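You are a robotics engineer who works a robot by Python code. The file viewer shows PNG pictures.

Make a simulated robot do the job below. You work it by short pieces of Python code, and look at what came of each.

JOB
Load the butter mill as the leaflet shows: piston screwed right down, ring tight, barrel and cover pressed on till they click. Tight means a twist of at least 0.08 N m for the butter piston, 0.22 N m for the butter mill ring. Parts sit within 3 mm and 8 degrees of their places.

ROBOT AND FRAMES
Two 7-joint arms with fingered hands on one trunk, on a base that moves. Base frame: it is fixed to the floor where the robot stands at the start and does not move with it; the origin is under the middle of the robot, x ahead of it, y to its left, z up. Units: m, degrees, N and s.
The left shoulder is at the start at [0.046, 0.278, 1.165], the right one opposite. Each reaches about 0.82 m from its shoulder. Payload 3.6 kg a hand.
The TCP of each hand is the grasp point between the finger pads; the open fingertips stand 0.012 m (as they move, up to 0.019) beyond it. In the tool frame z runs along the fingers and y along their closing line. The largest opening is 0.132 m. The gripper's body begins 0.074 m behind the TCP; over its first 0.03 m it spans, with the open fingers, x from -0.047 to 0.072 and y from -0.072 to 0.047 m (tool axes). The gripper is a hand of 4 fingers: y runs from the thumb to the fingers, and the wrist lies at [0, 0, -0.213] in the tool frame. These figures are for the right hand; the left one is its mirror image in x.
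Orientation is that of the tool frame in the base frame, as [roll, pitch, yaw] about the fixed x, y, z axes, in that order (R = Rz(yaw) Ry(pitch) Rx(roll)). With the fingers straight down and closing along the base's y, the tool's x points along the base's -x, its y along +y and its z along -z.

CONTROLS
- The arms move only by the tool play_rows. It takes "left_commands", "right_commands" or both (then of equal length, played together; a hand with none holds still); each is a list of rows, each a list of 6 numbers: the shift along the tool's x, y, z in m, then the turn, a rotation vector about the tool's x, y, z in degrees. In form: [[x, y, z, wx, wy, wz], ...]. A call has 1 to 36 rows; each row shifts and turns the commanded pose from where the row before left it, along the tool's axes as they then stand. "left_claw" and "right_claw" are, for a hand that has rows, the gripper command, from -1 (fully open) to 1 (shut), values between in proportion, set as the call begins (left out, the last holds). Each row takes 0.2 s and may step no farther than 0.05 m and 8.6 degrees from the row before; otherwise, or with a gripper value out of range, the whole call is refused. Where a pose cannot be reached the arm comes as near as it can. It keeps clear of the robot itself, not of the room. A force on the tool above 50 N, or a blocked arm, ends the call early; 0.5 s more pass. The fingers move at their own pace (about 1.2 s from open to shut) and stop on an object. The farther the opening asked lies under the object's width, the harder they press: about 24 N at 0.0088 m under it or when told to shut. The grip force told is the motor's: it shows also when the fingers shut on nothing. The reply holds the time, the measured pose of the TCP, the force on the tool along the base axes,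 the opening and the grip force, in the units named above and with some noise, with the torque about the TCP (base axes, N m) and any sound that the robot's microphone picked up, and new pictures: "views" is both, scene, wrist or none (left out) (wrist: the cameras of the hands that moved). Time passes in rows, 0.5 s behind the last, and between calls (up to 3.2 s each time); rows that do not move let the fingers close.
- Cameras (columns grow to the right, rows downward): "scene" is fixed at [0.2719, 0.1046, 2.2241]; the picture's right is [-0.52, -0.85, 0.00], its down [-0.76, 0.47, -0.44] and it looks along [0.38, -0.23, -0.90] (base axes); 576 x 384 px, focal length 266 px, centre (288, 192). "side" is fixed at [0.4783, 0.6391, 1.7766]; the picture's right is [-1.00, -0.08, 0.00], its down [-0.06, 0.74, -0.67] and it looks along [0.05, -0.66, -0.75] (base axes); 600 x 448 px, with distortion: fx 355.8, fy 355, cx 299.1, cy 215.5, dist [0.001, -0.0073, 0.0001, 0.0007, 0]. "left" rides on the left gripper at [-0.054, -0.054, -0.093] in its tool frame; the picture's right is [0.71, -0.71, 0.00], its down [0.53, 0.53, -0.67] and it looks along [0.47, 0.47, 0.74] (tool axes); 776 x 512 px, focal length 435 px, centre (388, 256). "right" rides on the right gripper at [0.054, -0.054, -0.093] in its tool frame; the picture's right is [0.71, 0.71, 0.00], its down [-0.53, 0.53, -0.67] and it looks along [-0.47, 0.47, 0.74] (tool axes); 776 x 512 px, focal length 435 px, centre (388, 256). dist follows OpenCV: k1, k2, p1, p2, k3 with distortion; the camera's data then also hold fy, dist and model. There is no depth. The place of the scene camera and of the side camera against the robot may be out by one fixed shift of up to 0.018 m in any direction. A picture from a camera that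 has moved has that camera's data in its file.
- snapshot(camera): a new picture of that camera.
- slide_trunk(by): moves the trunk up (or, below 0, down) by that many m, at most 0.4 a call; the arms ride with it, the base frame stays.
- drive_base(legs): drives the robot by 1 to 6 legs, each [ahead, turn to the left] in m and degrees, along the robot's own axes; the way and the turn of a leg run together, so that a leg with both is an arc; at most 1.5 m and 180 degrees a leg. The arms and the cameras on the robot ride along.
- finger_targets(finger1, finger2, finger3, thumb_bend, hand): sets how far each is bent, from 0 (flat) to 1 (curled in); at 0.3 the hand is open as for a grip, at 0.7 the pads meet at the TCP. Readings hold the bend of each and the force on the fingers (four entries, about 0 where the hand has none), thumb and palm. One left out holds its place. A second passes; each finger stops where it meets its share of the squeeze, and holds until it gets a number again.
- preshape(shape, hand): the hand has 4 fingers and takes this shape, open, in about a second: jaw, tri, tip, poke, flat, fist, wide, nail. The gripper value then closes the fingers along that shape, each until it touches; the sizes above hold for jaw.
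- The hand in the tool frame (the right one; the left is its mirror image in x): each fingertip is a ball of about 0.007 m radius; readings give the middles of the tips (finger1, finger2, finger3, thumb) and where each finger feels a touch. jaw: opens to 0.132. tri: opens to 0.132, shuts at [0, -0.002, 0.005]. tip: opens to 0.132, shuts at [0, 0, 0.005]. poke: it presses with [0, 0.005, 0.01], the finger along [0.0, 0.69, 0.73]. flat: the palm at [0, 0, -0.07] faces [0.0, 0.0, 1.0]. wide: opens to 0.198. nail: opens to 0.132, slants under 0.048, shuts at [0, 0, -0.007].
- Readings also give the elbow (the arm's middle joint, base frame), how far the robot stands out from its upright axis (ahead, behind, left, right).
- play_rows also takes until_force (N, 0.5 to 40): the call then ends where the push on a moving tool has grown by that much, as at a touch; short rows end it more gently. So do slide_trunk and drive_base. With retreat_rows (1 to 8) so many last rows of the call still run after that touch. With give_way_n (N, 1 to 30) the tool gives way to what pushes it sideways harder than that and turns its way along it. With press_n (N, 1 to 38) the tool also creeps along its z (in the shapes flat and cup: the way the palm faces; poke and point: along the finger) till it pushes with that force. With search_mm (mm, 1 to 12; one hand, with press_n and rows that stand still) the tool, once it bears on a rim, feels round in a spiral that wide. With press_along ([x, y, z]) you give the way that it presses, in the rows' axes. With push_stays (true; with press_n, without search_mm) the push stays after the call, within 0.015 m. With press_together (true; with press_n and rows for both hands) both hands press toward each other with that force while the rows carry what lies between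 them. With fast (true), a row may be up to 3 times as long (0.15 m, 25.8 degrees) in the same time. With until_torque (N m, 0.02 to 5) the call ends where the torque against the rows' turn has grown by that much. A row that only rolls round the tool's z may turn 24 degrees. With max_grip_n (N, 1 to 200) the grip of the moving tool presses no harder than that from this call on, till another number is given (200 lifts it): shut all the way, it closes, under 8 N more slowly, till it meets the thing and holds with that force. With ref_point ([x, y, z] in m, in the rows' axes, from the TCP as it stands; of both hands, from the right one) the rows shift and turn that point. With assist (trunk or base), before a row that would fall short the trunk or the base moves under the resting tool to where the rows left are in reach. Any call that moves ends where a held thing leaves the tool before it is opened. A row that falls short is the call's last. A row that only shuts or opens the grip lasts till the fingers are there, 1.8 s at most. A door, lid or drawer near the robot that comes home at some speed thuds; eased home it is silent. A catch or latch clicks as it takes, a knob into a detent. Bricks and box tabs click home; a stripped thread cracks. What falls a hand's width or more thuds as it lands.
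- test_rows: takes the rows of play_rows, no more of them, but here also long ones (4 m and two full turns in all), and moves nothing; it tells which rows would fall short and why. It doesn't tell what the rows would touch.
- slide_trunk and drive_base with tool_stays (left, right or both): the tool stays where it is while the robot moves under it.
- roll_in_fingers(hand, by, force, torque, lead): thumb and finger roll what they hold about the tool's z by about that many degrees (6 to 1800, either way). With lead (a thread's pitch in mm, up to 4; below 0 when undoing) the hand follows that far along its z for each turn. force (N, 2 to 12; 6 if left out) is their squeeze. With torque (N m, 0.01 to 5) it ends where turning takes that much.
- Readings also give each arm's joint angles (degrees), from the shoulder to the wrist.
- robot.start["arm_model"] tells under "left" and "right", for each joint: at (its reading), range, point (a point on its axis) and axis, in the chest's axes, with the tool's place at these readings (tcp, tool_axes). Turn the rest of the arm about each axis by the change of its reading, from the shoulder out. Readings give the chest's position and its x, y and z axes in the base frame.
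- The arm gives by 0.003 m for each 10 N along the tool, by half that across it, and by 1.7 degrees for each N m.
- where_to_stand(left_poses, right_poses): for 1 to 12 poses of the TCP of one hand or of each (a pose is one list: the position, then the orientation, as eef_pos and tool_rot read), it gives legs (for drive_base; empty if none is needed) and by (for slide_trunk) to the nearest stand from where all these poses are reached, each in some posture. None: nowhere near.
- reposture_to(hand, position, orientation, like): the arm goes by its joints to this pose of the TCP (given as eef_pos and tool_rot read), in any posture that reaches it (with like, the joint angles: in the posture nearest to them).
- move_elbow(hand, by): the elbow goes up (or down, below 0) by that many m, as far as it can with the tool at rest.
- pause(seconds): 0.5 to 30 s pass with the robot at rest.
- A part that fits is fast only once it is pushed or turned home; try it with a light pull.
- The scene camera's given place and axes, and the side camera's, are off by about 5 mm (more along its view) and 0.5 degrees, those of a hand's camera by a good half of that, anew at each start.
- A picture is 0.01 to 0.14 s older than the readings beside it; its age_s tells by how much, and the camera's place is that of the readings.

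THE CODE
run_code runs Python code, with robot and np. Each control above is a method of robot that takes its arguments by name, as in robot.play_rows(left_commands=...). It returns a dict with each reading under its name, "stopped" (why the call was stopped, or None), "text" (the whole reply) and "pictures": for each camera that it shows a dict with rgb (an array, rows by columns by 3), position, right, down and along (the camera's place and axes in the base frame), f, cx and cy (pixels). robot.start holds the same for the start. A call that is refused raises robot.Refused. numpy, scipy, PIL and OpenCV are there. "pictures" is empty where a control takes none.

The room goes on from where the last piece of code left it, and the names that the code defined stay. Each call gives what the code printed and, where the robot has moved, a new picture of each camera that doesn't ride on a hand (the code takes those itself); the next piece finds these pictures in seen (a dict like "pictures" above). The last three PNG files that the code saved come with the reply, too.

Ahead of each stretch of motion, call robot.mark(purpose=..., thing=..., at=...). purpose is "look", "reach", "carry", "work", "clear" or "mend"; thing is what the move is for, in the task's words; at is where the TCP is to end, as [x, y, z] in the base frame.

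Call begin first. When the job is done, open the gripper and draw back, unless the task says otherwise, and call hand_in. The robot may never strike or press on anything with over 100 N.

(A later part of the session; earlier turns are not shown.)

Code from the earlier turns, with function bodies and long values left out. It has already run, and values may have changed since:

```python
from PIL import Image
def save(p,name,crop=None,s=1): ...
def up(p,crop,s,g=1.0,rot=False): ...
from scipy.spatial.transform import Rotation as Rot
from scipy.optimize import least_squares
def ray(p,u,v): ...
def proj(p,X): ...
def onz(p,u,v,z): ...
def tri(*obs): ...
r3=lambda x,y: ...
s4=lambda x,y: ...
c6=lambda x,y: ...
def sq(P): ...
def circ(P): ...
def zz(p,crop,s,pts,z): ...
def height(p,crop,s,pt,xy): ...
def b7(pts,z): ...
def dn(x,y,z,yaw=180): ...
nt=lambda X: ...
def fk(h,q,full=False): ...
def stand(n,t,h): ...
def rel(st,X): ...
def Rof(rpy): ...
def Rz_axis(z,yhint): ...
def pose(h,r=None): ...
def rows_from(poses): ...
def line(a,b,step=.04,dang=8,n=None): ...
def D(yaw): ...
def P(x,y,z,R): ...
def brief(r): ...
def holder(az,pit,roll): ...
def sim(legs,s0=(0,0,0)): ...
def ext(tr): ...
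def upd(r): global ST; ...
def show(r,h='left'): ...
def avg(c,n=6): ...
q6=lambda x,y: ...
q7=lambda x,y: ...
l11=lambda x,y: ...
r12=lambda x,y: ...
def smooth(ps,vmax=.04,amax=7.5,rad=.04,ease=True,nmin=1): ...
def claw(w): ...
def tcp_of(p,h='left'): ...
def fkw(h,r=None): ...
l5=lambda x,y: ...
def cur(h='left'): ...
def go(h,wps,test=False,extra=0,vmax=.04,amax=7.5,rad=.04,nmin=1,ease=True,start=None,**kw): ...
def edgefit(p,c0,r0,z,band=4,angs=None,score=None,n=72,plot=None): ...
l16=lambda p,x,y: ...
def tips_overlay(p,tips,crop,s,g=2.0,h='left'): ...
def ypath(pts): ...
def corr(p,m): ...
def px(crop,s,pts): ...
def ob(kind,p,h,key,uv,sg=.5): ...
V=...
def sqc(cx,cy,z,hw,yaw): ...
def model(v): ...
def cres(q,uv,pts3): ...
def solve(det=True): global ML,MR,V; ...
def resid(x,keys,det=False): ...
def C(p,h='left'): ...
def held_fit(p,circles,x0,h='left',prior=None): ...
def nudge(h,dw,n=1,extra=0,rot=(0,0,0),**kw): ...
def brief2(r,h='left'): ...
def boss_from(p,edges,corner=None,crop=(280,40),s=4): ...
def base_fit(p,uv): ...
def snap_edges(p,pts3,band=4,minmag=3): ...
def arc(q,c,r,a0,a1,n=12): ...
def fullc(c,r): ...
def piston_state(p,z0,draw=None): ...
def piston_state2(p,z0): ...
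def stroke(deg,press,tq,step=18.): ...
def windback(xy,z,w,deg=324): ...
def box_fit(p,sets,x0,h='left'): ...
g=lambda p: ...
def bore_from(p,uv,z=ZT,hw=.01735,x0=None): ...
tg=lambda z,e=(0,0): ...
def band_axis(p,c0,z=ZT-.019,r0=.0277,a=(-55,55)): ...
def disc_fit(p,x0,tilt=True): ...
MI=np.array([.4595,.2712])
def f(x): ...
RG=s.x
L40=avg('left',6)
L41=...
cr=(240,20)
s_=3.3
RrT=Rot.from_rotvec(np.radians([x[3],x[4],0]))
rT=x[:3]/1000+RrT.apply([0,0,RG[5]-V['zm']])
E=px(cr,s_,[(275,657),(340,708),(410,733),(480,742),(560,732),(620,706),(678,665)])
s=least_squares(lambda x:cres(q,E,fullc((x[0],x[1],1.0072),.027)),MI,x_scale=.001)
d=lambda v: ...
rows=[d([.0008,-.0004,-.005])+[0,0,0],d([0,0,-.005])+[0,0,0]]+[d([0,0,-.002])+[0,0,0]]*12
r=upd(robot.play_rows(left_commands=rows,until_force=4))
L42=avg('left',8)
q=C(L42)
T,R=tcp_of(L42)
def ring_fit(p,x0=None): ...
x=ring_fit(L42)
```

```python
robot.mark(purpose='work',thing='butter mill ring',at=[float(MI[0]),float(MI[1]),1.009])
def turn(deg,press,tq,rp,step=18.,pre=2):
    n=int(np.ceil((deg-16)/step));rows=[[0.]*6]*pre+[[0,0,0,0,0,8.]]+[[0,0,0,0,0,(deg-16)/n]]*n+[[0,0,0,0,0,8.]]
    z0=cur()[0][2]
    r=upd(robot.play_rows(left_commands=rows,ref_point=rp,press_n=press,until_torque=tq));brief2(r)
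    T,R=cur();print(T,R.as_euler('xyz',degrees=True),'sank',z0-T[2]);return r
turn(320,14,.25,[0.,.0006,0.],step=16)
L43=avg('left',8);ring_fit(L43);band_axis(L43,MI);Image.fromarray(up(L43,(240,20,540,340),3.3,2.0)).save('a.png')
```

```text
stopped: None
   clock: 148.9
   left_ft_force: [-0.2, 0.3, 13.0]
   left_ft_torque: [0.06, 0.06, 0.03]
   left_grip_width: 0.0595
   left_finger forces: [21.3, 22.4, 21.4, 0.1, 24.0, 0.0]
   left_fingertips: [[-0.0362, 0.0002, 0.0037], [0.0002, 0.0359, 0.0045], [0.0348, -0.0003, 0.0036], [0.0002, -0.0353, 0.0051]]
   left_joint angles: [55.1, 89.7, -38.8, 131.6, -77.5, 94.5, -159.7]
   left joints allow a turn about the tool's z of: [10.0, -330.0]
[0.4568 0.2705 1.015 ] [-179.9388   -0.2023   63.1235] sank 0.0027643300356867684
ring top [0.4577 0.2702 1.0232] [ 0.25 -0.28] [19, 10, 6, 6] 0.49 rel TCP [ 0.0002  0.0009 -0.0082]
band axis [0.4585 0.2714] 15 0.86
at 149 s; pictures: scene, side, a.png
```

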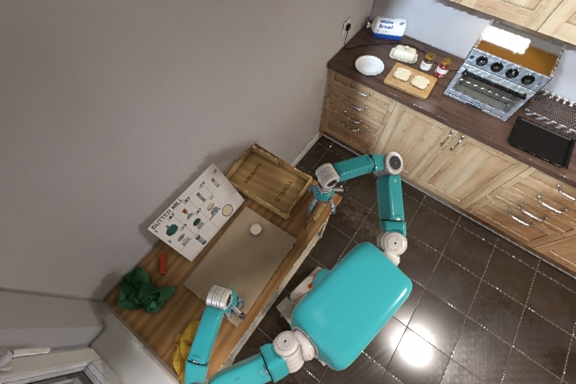

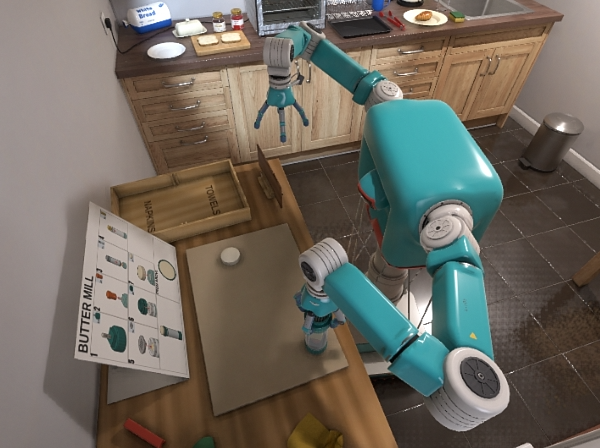

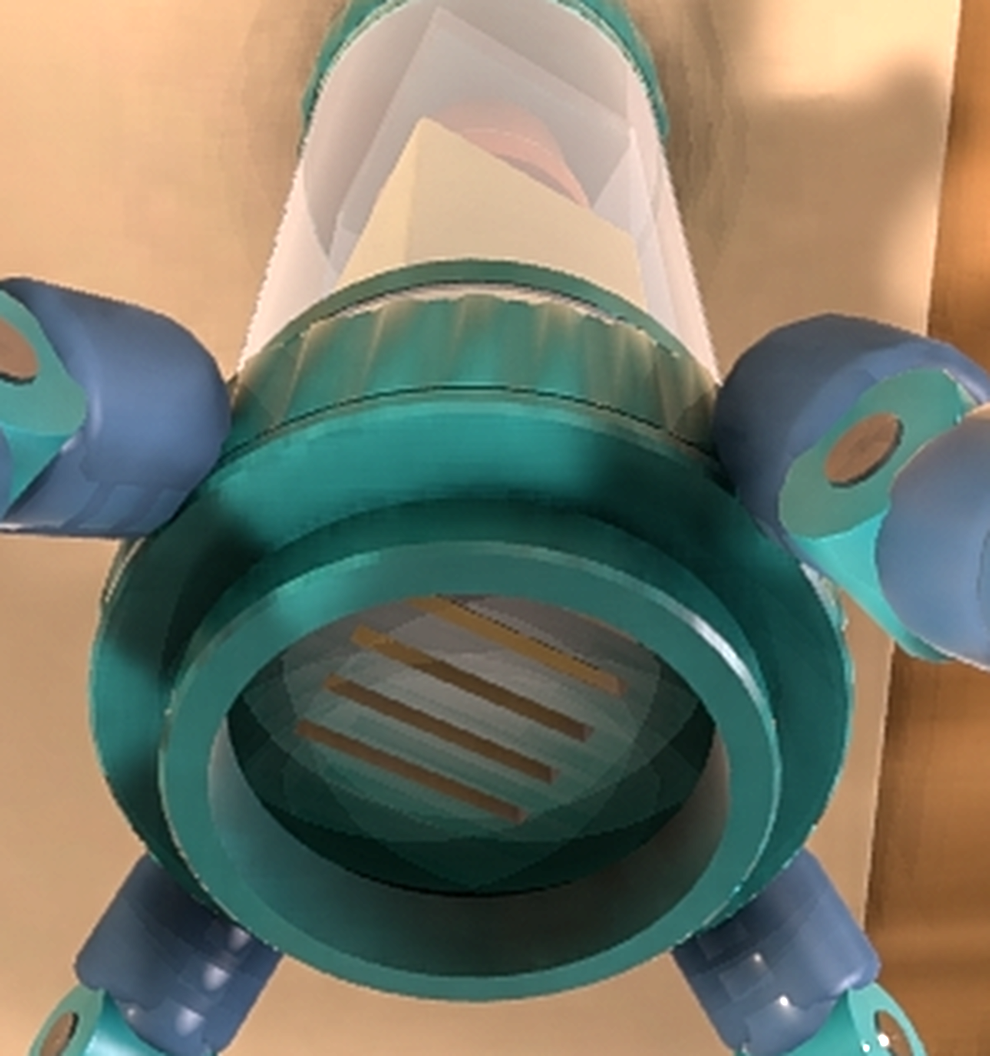

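```python
def slot_yaw(p,a,b):
    A=zz(C(p),cr,s_,[a,b],1.007);print('slots',(A[0]+A[1])/2,np.degrees(np.arctan2(*(A[1]-A[0])[1::-1]))%180)
slot_yaw(L42,(350,682),(607,638));slot_yaw(L43,(355,634),(587,733))
MI=np.array([.458,.2706])
windback(MI,1.0155+.0052,.084,deg=322)
L44=avg('left',6);T,R=tcp_of(L44);x=ring_fit(L44,np.r_[MI*1000,1023,0,0]);Image.fromarray(up(L44,(240,20,540,340),3.3,2.0)).save('a.png')
print(x[:3]/1000-T)
```

```text
slots [0.459  0.2702 1.007 ] 80.03633455317706
slots [0.4578 0.2705 1.007 ] 79.68262643040603
held [0.4568 0.2705 1.015 ] opened [0.4601 0.27   1.0144] [0.2, 0.3, 0.2]
wound back [0.4572 0.2699 1.0149] [-179.8627    0.0063   25.1393] 161.5 [0.2364, 0.4564, 1.2229]
ring top [0.4596 0.27   1.022 ] [-0.3  -0.35] [17, 10, 6, 6] 0.41 rel TCP [ 0.0022  0.0009 -0.0071]
[0.0024 0.0001 0.0071]
at 154 s; pictures: scene, side, a.png
```

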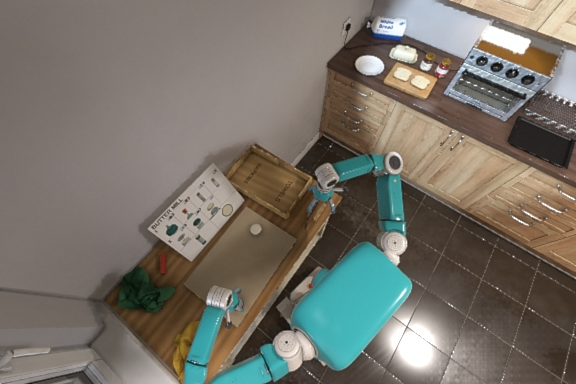

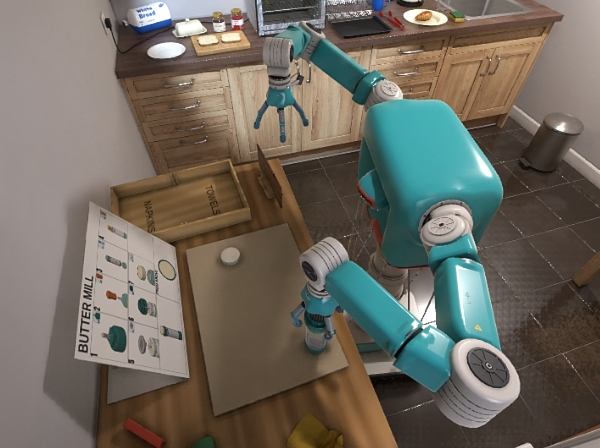

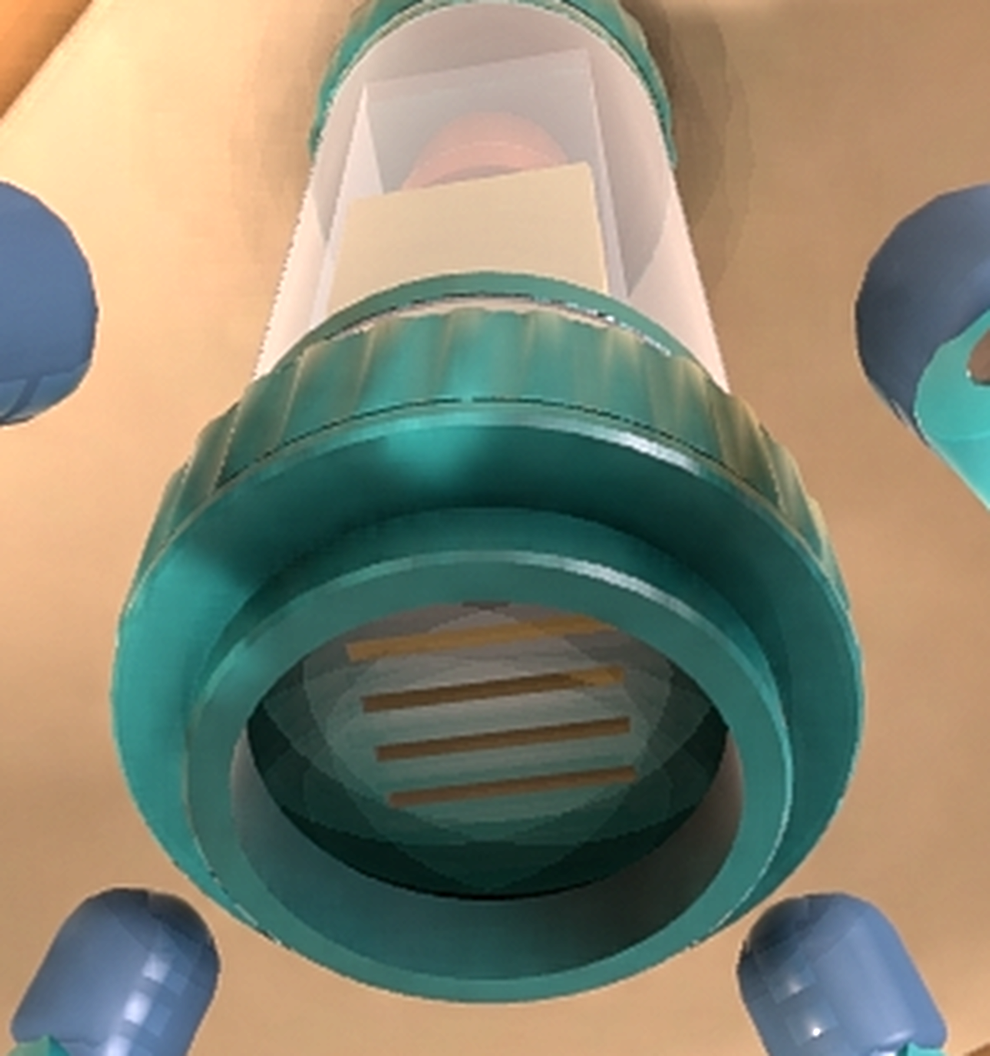

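```python
def grip_rp():
    r=upd(robot.play_rows(left_commands=[[0.]*6],left_claw=1.0));print(r['left_fingertips'],r['left_ft_force'])
    ft=np.array(r['left_fingertips']);return [float((ft[0,0]+ft[2,0])/2),float((ft[1,1]+ft[3,1])/2),0.]
rp=grip_rp();print(rp)
L45=avg('left',4);x=ring_fit(L45);T,R=tcp_of(L45);v=R.inv().apply(x[:3]/1000-T);rp=[float((rp[0]+v[0])/2),float((rp[1]+v[1]-.0004)/2),0.];print(rp)
turn(322,20,.30,rp,step=16)
L46=avg('left',8);ring_fit(L46);band_axis(L46,MI);Image.fromarray(up(L46,(240,20,540,340),3.3,2.0)).save('a.png')
```

```text
[[-0.035, -0.0005, 0.0053], [-0.0001, 0.0373, 0.0051], [0.0375, -0.0002, 0.005], [0.0, -0.0355, 0.0044]] [1.1, -0.4, 0.5]
[0.0012499999999999976, 0.0009000000000000015, 0.0]
ring top [0.4586 0.2687 1.0233] [-0.32 -0.26] [19, 10, 6, 6] 0.44 rel TCP [ 0.0018  0.0012 -0.0077]
[0.0015112419734104442, 0.0008391931506209848, 0.0]
stopped: None
   clock: 161.2
   left_ft_force: [-0.8, -0.4, 19.8]
   left_ft_torque: [0.01, 0.09, 0.06]
   left_grip_width: 0.0585
   left_finger forces: [23.9, 24.6, 22.9, 0.1, 26.3, 0.0]
   left_fingertips: [[-0.0335, -0.0007, 0.0035], [0.0001, 0.0373, 0.0038], [0.0372, 0.0004, 0.0041], [0.0011, -0.0336, 0.0049]]
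   left_joint angles: [49.1, 86.7, -31.9, 131.9, -79.2, 97.7, -158.6]
   left joints allow a turn about the tool's z of: [10.0, -330.0]
[0.4564 0.2684 1.0112] [-179.9568   -0.2245   63.0846] sank 0.004441574723826225
ring top [0.4555 0.2677 1.0197] [ 2.32 -1.49] [12, 10, 2, 5] 0.7 rel TCP [-0.001  -0.0005 -0.0086]
band axis [0.4581 0.2704] 18 0.6
at 161 s; pictures: scene, side, a.png
```

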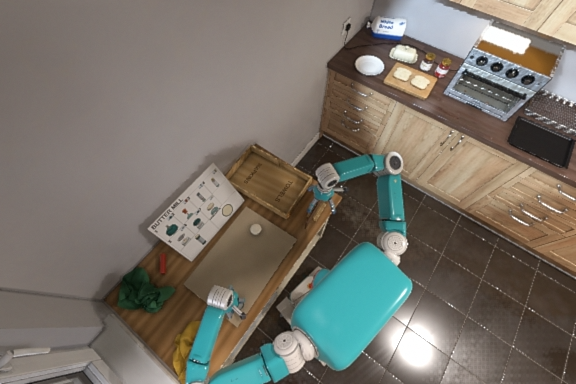

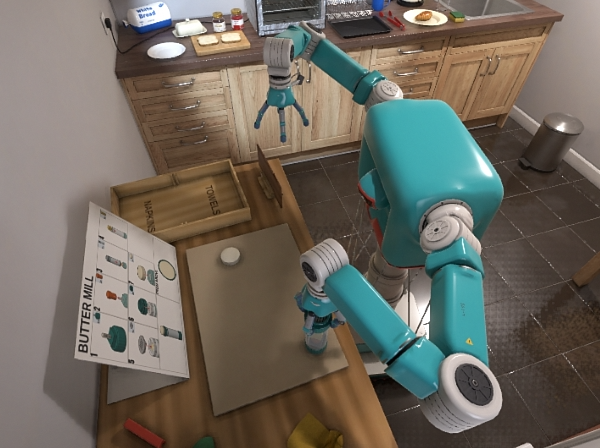

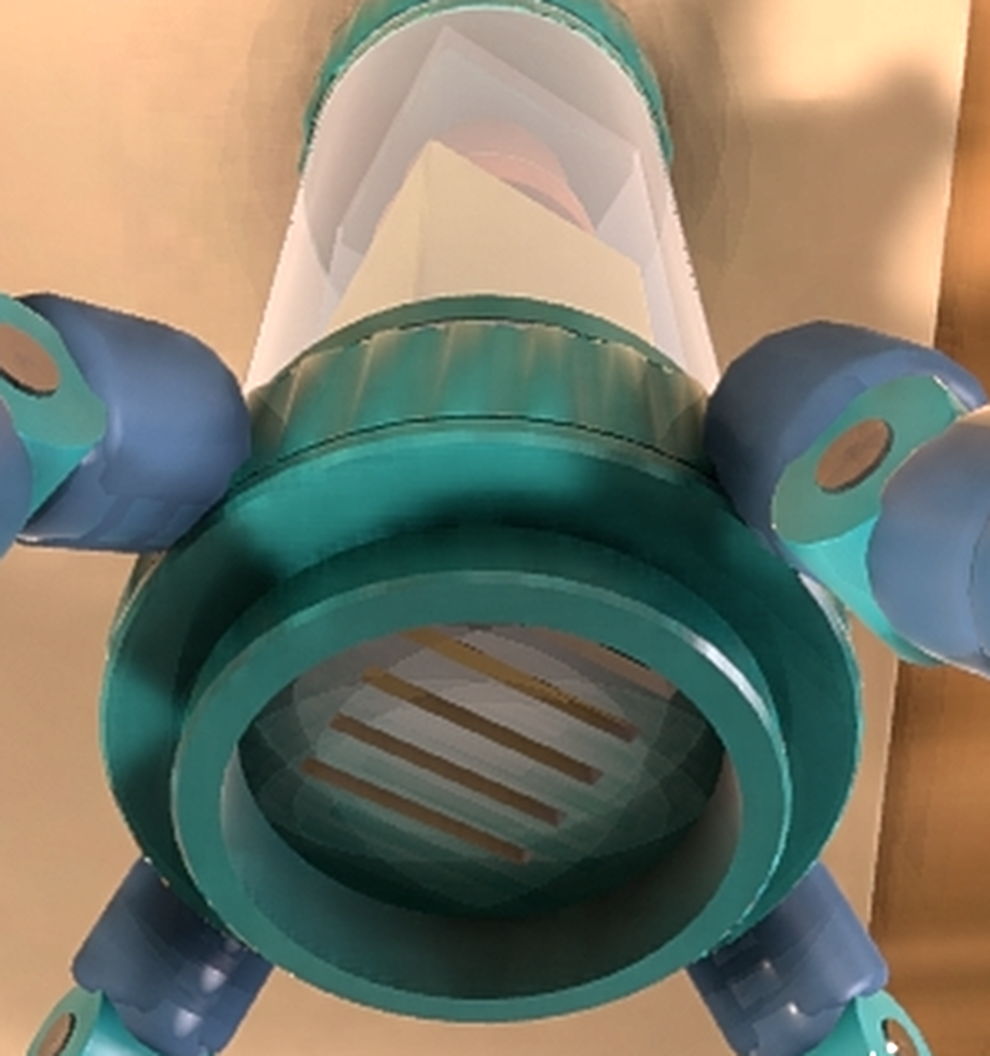

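```python
T,R=tcp_of(L46);x=ring_fit(L46,np.r_[(T+R.apply([.0018,.0015,-.009]))*1000,0,0]);slot_yaw(L46,(364,675),(600,777))
MI=x[:2]/1000
windback(MI+[.001,0],x[2]/1000-.0072+.0078,.084,deg=322)
L47=avg('left',6);T,R=tcp_of(L47);x=ring_fit(L47,np.r_[MI*1000,x[2],0,0]);Image.fromarray(up(L47,(240,20,540,340),3.3,2.0)).save('a.png')
print(x[:3]/1000-T)
```

```text
ring top [0.4587 0.2695 1.0205] [ 0.05 -0.38] [19, 10, 6, 6] 0.58 rel TCP [ 0.0021  0.0016 -0.0093]
slots [0.4588 0.27   1.007 ] 78.7785156451307
held [0.4564 0.2684 1.0112] opened [0.4585 0.2694 1.0115] [-0.1, 0.9, 0.0]
wound back [0.4592 0.2682 1.011 ] [179.8118  -0.1664  25.2779] 162.1 [0.2413, 0.4594, 1.2144]
ring top [0.4604 0.2691 1.0203] [-0.05 -0.02] [19, 10, 6, 6] 0.49 rel TCP [ 0.0015 -0.0003 -0.0093]
[0.0012 0.0009 0.0093]
at 167 s; pictures: scene, side, a.png
```

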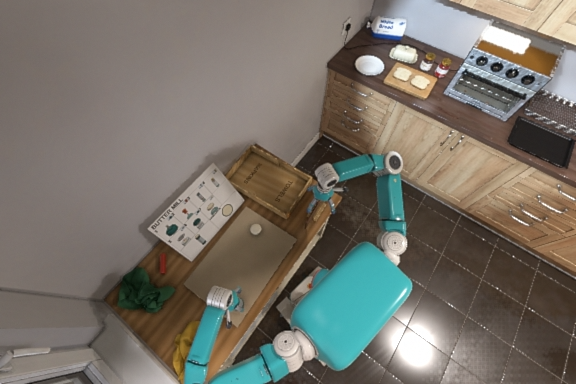

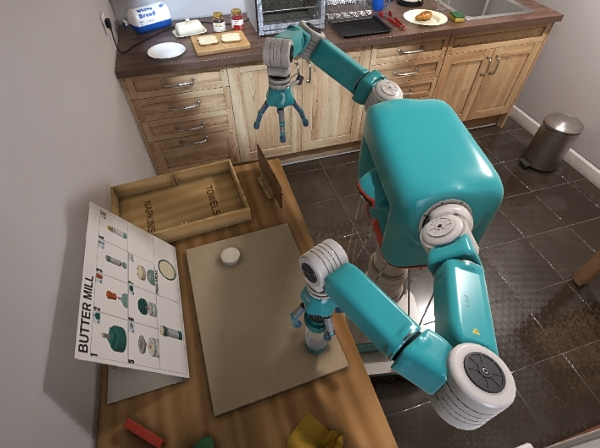

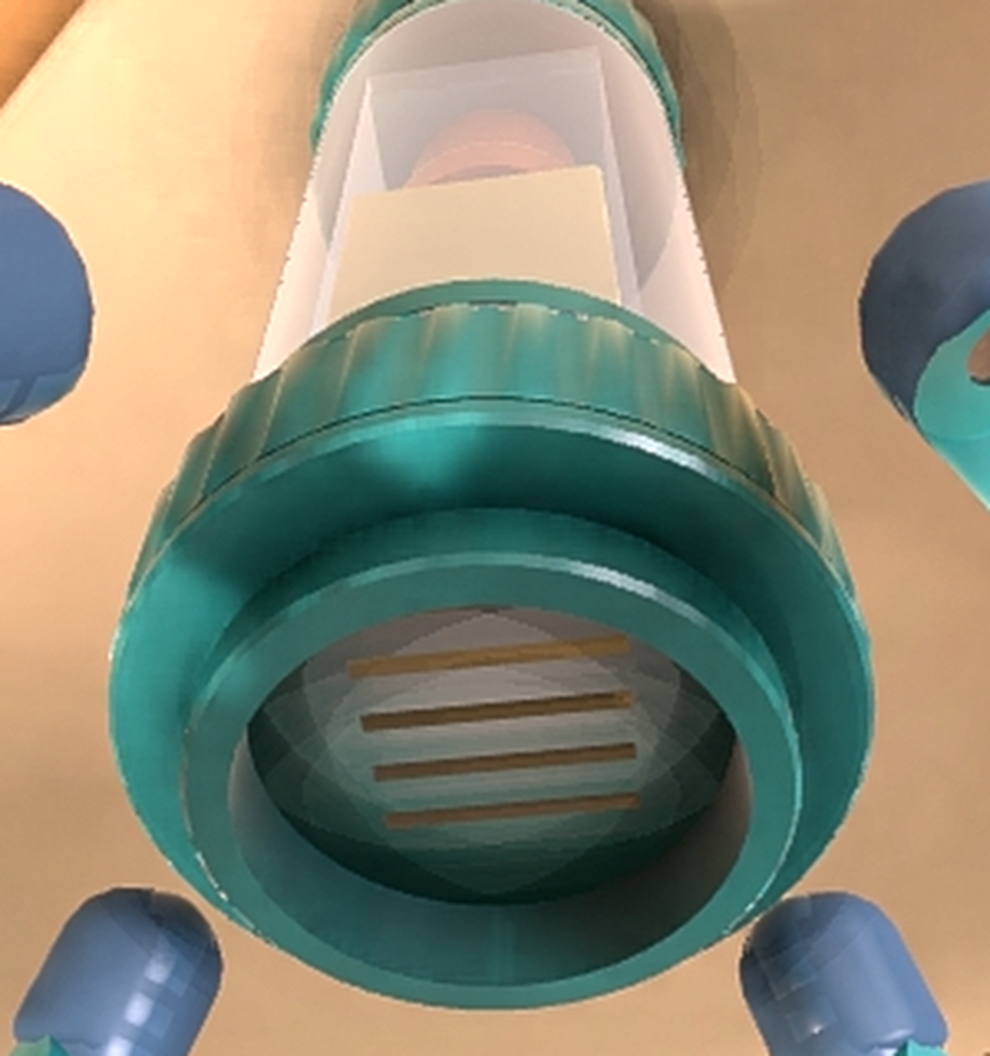

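```python
rp=grip_rp()
L48=avg('left',4);T,R=tcp_of(L48);x=ring_fit(L48,np.r_[(T+R.apply([rp[0],rp[1],-.0093]))*1000,0,0]);v=R.inv().apply(x[:3]/1000-T);rp=[float((rp[0]+v[0])/2),float((rp[1]+v[1]-.0004)/2),0.];print(rp)
turn(322,25,.32,rp,step=11)
L49=avg('left',8);T,R=tcp_of(L49);x=ring_fit(L49,np.r_[(T+R.apply([rp[0],rp[1],-.0105]))*1000,0,0]);Image.fromarray(up(L49,(240,20,540,340),3.3,2.0)).save('a.png')
```

```text
[[-0.0338, 0.0, 0.0048], [0.0001, 0.036, 0.0054], [0.0369, -0.0006, 0.0052], [-0.0002, -0.0355, 0.005]] [-0.1, 0.8, 0.1]
ring top [0.4597 0.2699 1.0197] [-0.32 -0.31] [19, 10, 6, 6] 0.45 rel TCP [ 0.0016 -0.0003 -0.0095]
[0.0015611874121117116, -0.0002043182886957898, 0.0]
stopped: None
   clock: 175.6
   left_ft_force: [-1.4, 0.3, 23.8]
   left_ft_torque: [0.05, 0.11, 0.02]
   left_grip_width: 0.0592
   left_finger forces: [24.3, 24.2, 24.4, 0.0, 25.9, 0.1]
   left_fingertips: [[-0.0342, -0.001, 0.0047], [-0.0004, 0.035, 0.0036], [0.0367, -0.0006, 0.0048], [-0.0003, -0.0353, 0.0035]]
   left_joint angles: [46.6, 84.8, -29.8, 131.8, -81.1, 98.7, -158.3]
   left joints allow a turn about the tool's z of: [10.0, -330.0]
[0.4585 0.2684 1.0074] [179.7562  -0.3918  63.1014] sank 0.0028551123024473934
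ring top [0.4591 0.2699 1.0188] [-0.01 -0.37] [19, 10, 6, 6] 0.5 rel TCP [ 0.0017 -0.0001 -0.0114]
at 176 s; pictures: scene, side, a.png
```

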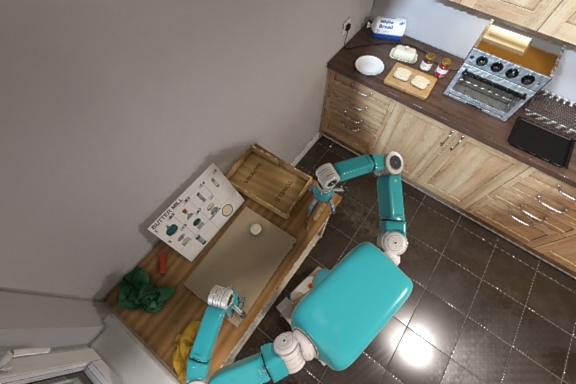

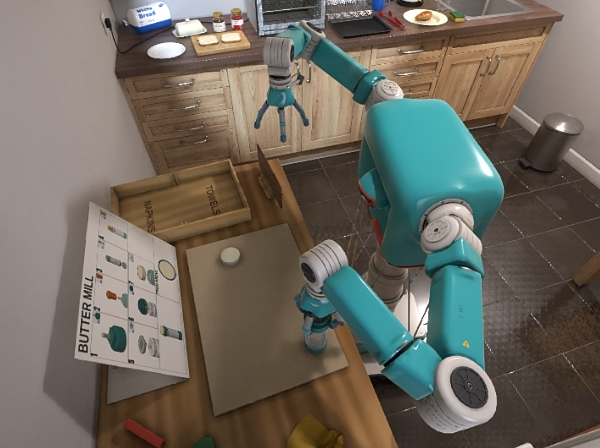

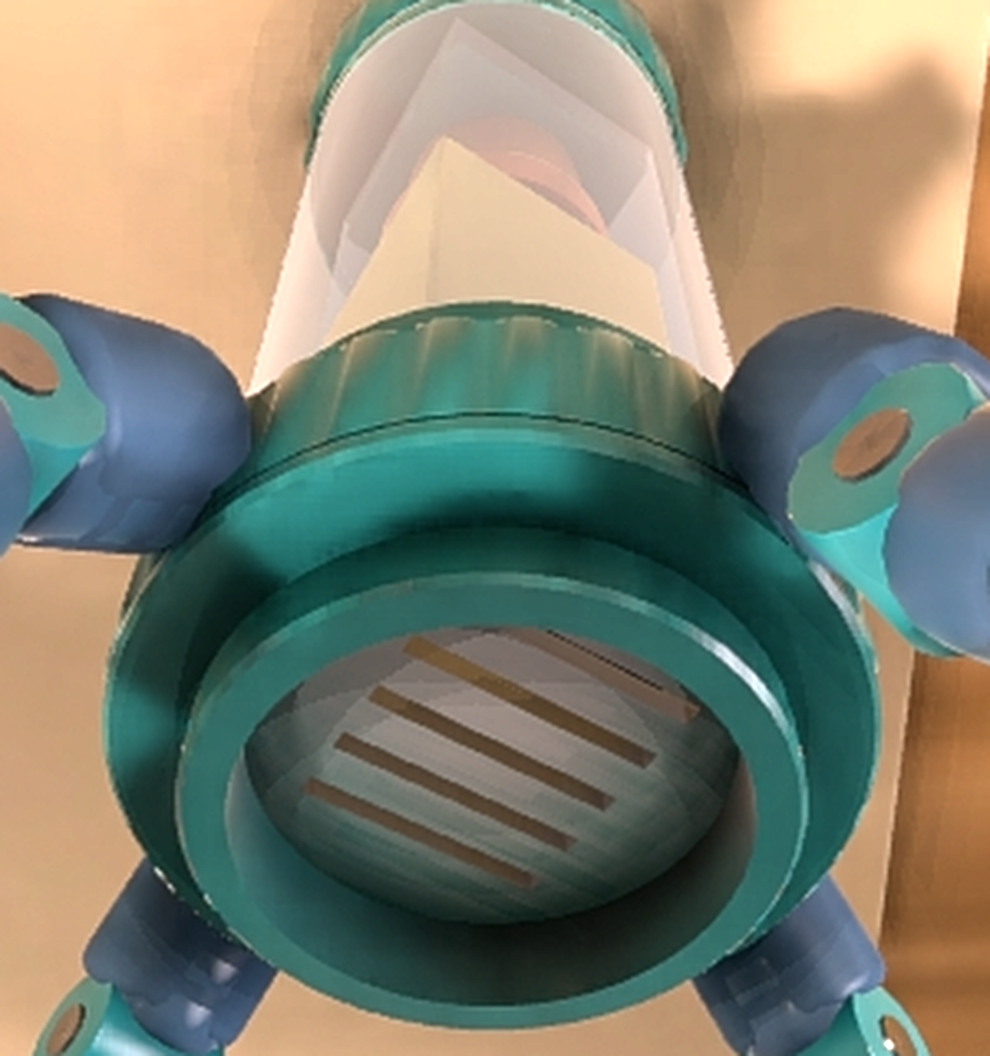

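```python
def gap(p,a,b,x):
    q=C(p);m=((a[0]+b[0])/2,(a[1]+b[1])/2)
    def f(z):
        A=zz(q,cr,s_,[a,b],z[0]);return ((A[0]+A[1])/2)[:2]*1000-x[:2]
    s=least_squares(f,[1.007],x_scale=.001);print('ring top over disc mm',round(x[2]-1000*s.x[0],2),s.fun.round(2));slot_yaw(p,a,b)
for p,a,b,o in [(L42,(350,682),(607,638),[0,.001,-.0076]),(L43,(355,634),(587,733),[0,.001,-.008]),(L46,(364,675),(600,777),[.002,.0016,-.0093]),(L49,(373,694),(612,804),[.0017,0,-.0114])]:
    T,R=tcp_of(p);x=ring_fit(p,np.r_[(T+R.apply(o))*1000,0,0]);gap(p,a,b,x)
q=C(L41);T,R=tcp_of(L41);x=ring_fit(L41);o,d=ray(q,240+475/3.3,20+889/3.3)
b=np.array([q['along'][0],q['along'][1]]);b/=np.linalg.norm(b);print('lip depth',x[2]/1000-height(q,cr,s_,(475,889),x[:2]/1000+b*RG[7])[2])
```

```text
ring top [0.4592 0.2696 1.0254] [-0.29 -0.29] [19, 10, 6, 6] 0.43 rel TCP [ 0.0001  0.0009 -0.0076]
ring top over disc mm 18.93 [0.16 0.37]
slots [0.459  0.2702 1.007 ] 80.03633455317706
ring top [0.4577 0.2702 1.0233] [ 0.12 -0.27] [18, 10, 6, 6] 0.4 rel TCP [ 0.0002  0.0008 -0.0083]
ring top over disc mm 15.96 [-0.07  0.23]
slots [0.4578 0.2705 1.007 ] 79.68262643040603
ring top [0.4587 0.2695 1.0205] [ 0.1  -0.36] [20, 10, 6, 6] 0.62 rel TCP [ 0.0021  0.0016 -0.0093]
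ring top over disc mm 13.17 [-0.14  0.43]
slots [0.4588 0.27   1.007 ] 78.7785156451307
ring top [0.4591 0.2699 1.0189] [-0.07 -0.39] [19, 10, 6, 6] 0.51 rel TCP [ 0.0017 -0.0001 -0.0114]
ring top over disc mm 10.36 [-0.15  0.46]
slots [0.4602 0.2708 1.007 ] 76.87471740138544
ring top [0.4583 0.2711 1.0459] [-0.61  0.06] [20, 10, 6, 6] 0.51 rel TCP [-0.      0.0005 -0.0077]
lip depth 0.009538861496555029
at 176 s; pictures: none, as the robot has not moved
```

```python
T,R=tcp_of(L49);x=ring_fit(L49,np.r_[(T+R.apply([.0017,0,-.0114]))*1000,0,0]);MI=x[:2]/1000
windback(MI+[.001,0.0005],1.018-.0075+.0115,.084,deg=230)
L50=avg('left',6);T,R=tcp_of(L50);x=ring_fit(L50,np.r_[MI*1000,1018,0,0]);Image.fromarray(up(L50,(240,20,540,340),3.3,2.0)).save('a.png')
dv=x[:3]/1000-T;print(dv)
if np.linalg.norm(dv[:2])<.004 and .005<dv[2]<.011:
    rp=grip_rp()
    L51=avg('left',4);T,R=tcp_of(L51);x=ring_fit(L51,np.r_[(T+R.apply([rp[0],rp[1],-dv[2]]))*1000,0,0]);v=R.inv().apply(x[:3]/1000-T);rp=[float((rp[0]+v[0])/2),float((rp[1]+v[1]-.0004)/2),0.];print(rp)
    turn(200,28,.32,rp,step=7,pre=3)
    L52=avg('left',8);T,R=tcp_of(L52);x=ring_fit(L52,np.r_[(T+R.apply([rp[0],rp[1],-dv[2]-.001]))*1000,0,0]);Image.fromarray(up(L52,(240,20,540,340),3.3,2.0)).save('b.png')
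```

```text
ring top [0.4591 0.2699 1.0189] [-0.07 -0.39] [19, 10, 6, 6] 0.51 rel TCP [ 0.0017 -0.0001 -0.0114]
held [0.4585 0.2684 1.0074] opened [0.4611 0.2685 1.0073] [0.1, -0.1, -1.5]
wound back [0.4579 0.2694 1.0101] [179.7194  -0.1805 -67.1479] 70.1 [0.2401, 0.4595, 1.1977]
ring top [0.459  0.2691 1.0178] [ 3.71 -1.57] [18, 10, 4, 4] 0.64 rel TCP [ 0.0007 -0.0008 -0.0077]
[ 0.0011 -0.0003  0.0077]
[[-0.0351, 0.0001, 0.0048], [-0.0004, 0.0345, 0.0047], [0.0358, -0.0002, 0.0046], [0.0002, -0.0355, 0.0047]] [1.2, -0.4, -0.4]
ring top [0.46   0.2703 1.0184] [ 0.07 -0.24] [20, 9, 6, 6] 0.35 rel TCP [ 0.0006 -0.0003 -0.0092]
[0.0004744983747101656, -0.0005814790718471156, 0.0]
stopped: stopped in row 26 (left hand): the torque grew by the amount asked; the commanded pose is now the measured one
   clock: 188.3
   left_ft_force: [-0.5, 0.1, 5.0]
   left_ft_torque: [-0.05, 0.04, 0.01]
   left_grip_width: 0.0597
   left_finger forces: [23.8, 23.7, 24.6, 0.0, 24.9, 0.0]
   left_fingertips: [[-0.035, 0.0002, 0.0042], [0.0002, 0.0343, 0.0043], [0.0364, 0.0001, 0.0033], [0.0004, -0.0361, 0.0038]]
   left_joint angles: [48.1, 85.8, -32.2, 131.3, -80.7, 97.1, -81.6]
   left joints allow a turn about the tool's z of: [90.0, -250.0]
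   stopped in row 26 (left hand): the torque grew by the amount asked; the commanded pose is now the measured one
[0.4625 0.2693 1.006 ] [179.9785   0.2534 140.5041] sank 0.003215888509514153
ring top [0.462  0.2695 1.0162] [0.04 0.17] [20, 10, 6, 6] 0.39 rel TCP [ 0.0005 -0.0001 -0.0102]
at 188 s; pictures: scene, side, a.png, b.png
```

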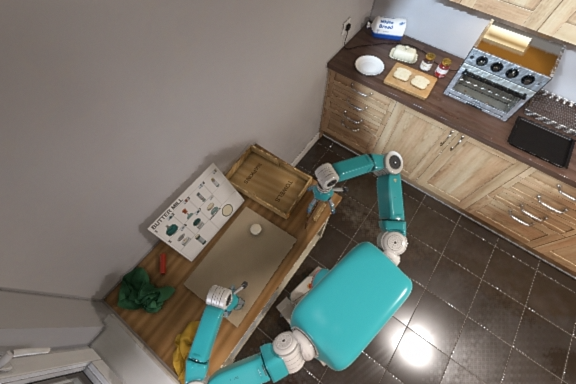

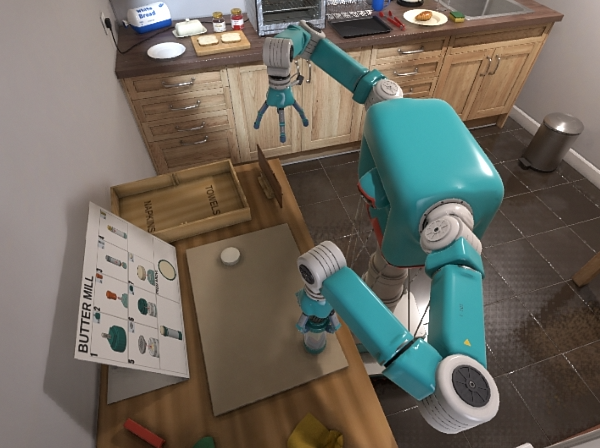

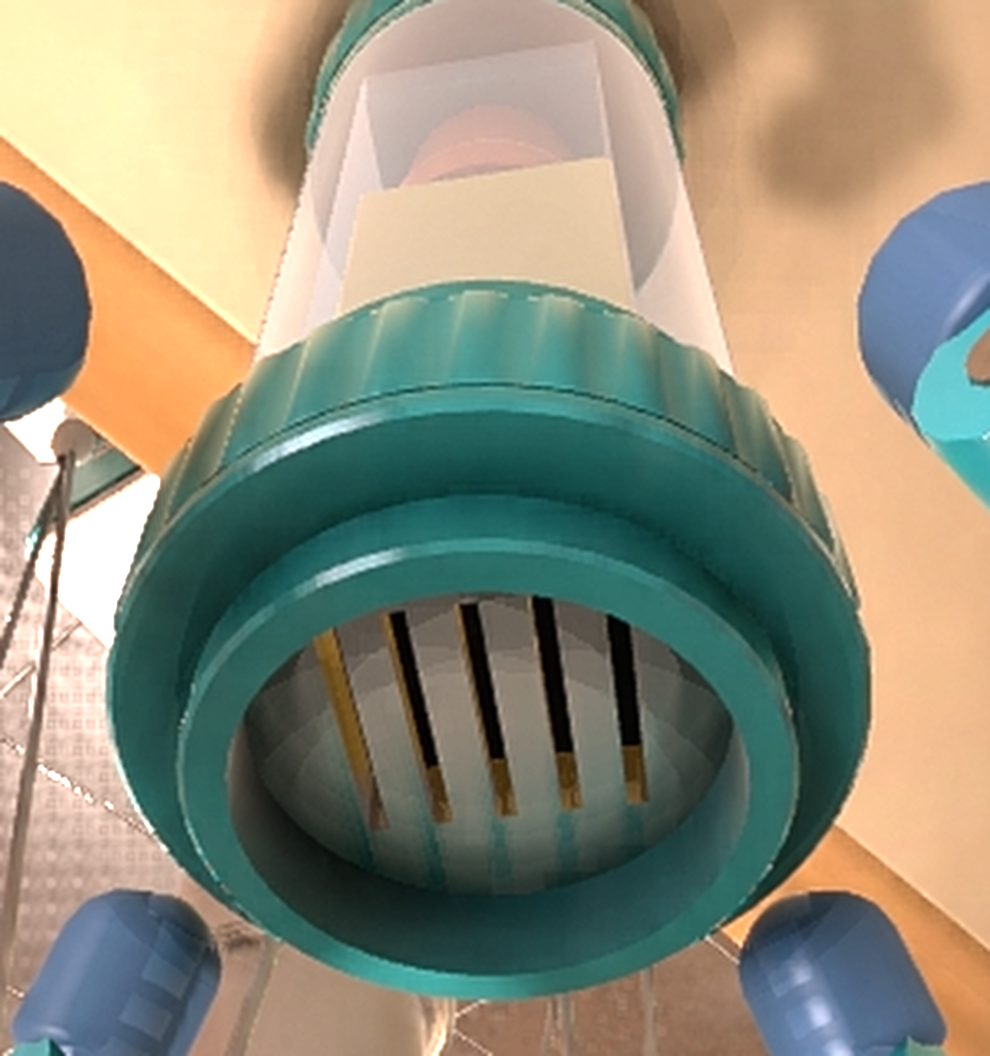

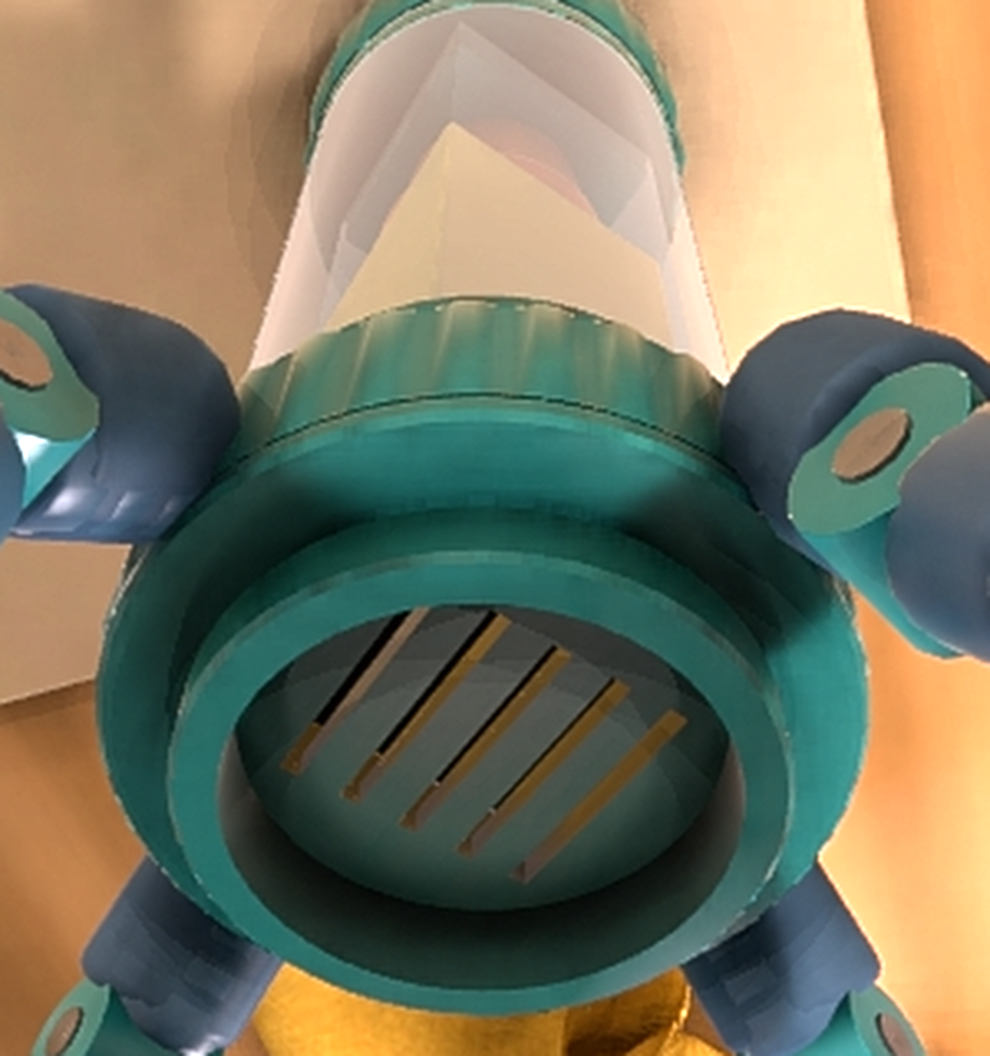

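```python
gap(L52,(563,651),(408,827),x)
A=zz(C(L50),cr,s_,[(468,604),(507,815)],1.007);print(np.degrees(np.arctan2(*(A[1]-A[0])[1::-1]))%180)
```

```text
ring top over disc mm 9.25 [0.08 0.01]
slots [0.462  0.2695 1.007 ] 61.51956588211899
75.9004260136934
at 188 s; pictures: none, as the robot has not moved
```

```python
y0=cur()[1].as_euler('xyz',degrees=True)[2]
r=upd(robot.play_rows(left_commands=[[0.]*6]*5+[[0,0,0,0,0,1.5]]*14,ref_point=[.0005,-.0004,0.],press_n=36,until_torque=.33));brief2(r)
T,R=cur();print(T,'turned',y0-R.as_euler('xyz',degrees=True)[2])
L53=avg('left',8);T,R=tcp_of(L53);x=ring_fit(L53,np.r_[(T+R.apply([.0005,0,-.0105]))*1000,0,0]);Image.fromarray(up(L53,(240,20,540,340),3.3,2.0)).save('b.png')
```

```text
stopped: stopped in row 8 (left hand): the torque grew by the amount asked; the commanded pose is now the measured one
   clock: 190.4
   left_ft_force: [-1.3, -0.8, 5.5]
   left_ft_torque: [-0.03, 0.06, 0.02]
   left_grip_width: 0.0602
   left_finger forces: [23.7, 23.5, 24.5, 0.0, 25.1, 0.0]
   left_fingertips: [[-0.035, 0.0002, 0.0042], [0.0002, 0.0343, 0.0043], [0.0364, 0.0001, 0.0033], [0.0004, -0.0361, 0.0038]]
   left_joint angles: [47.8, 85.7, -32.0, 130.9, -80.8, 97.0, -83.9]
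   left joints allow a turn about the tool's z of: [90.0, -250.0]
   stopped in row 8 (left hand): the torque grew by the amount asked; the commanded pose is now the measured one
[0.4642 0.2699 1.0067] turned 1.852616167325408
ring top [0.4637 0.2702 1.0173] [-0.41  0.31] [20, 10, 6, 6] 0.38 rel TCP [ 0.0005 -0.0002 -0.0106]
at 191 s; pictures: scene, side, b.png
```

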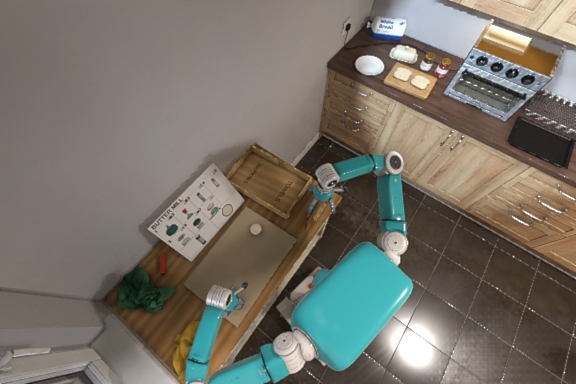

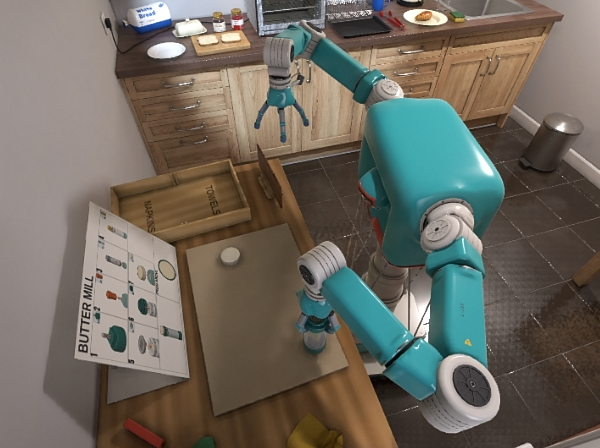

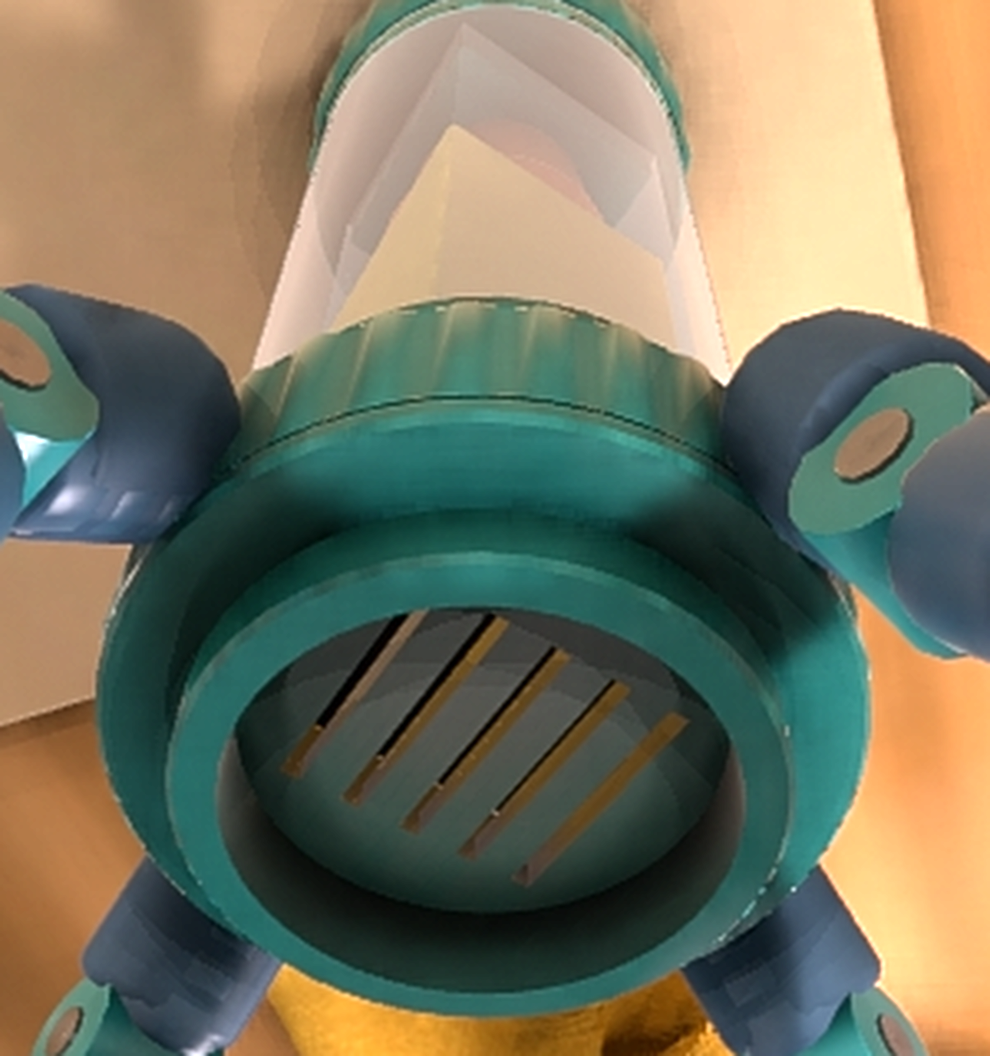

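```python
robot.mark(purpose='clear',thing='butter mill ring',at=[.464,.27,1.06])
r=upd(robot.play_rows(left_commands=[[0.]*6],left_claw=claw(.084)))
L54=avg('left',6);T,R=tcp_of(L54);x=ring_fit(L54,np.r_[463,270,1017,0,0]);MI=x[:2]/1000;print(T)
CO=np.array([.7345,.0182])
robot.mark(purpose='reach',thing='cover',at=[.7345,.0182,.870])
wp=ypath([(T[0],T[1],1.068,139),(.55,.19,1.06,145),(*CO,.975,157),(*CO,.92,158)])
t=go('left',wp,test=True,rad=[.02,.04,.04])
if 'every row' in t['text']:
    r=go('left',wp,rad=[.02,.04,.04],vmax=.038);brief2(r)
    L55=avg('left',6);Image.fromarray(up(L55,(260,20,520,280),4,1.6)).save('a.png')
```

```text
ring top [0.4626 0.2705 1.0159] [ 0.05 -0.08] [19, 10, 6, 6] 0.41 rel TCP [ 0.0012 -0.0012 -0.0105]
[0.4643 0.2705 1.0054]
14 rows: every row is in reach
at [0.7335 0.0181 0.9185] [-179.87   -0.21  157.83] err mm [-1.  -0.1 -1.5]
stopped: None
   clock: 196.1
   left_ft_force: [0.5, -0.2, -0.3]
   left_ft_torque: [0.0, -0.03, 0.0]
   left_grip_width: 0.083
   left_finger forces: [0.1, 0.0, 0.0, 0.0, 0.1, 0.0]
   left_fingertips: [[-0.0484, 0.0004, 0.0052], [0.0002, 0.0477, 0.0055], [0.0487, 0.0, 0.0054], [0.0002, -0.0491, 0.005]]
   left_joint angles: [85.9, 19.1, -69.9, 56.8, -95.5, 89.5, -68.7]
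   left joints allow a turn about the tool's z of: [100.0, -240.0]
at 196 s; pictures: scene, side, a.png
```

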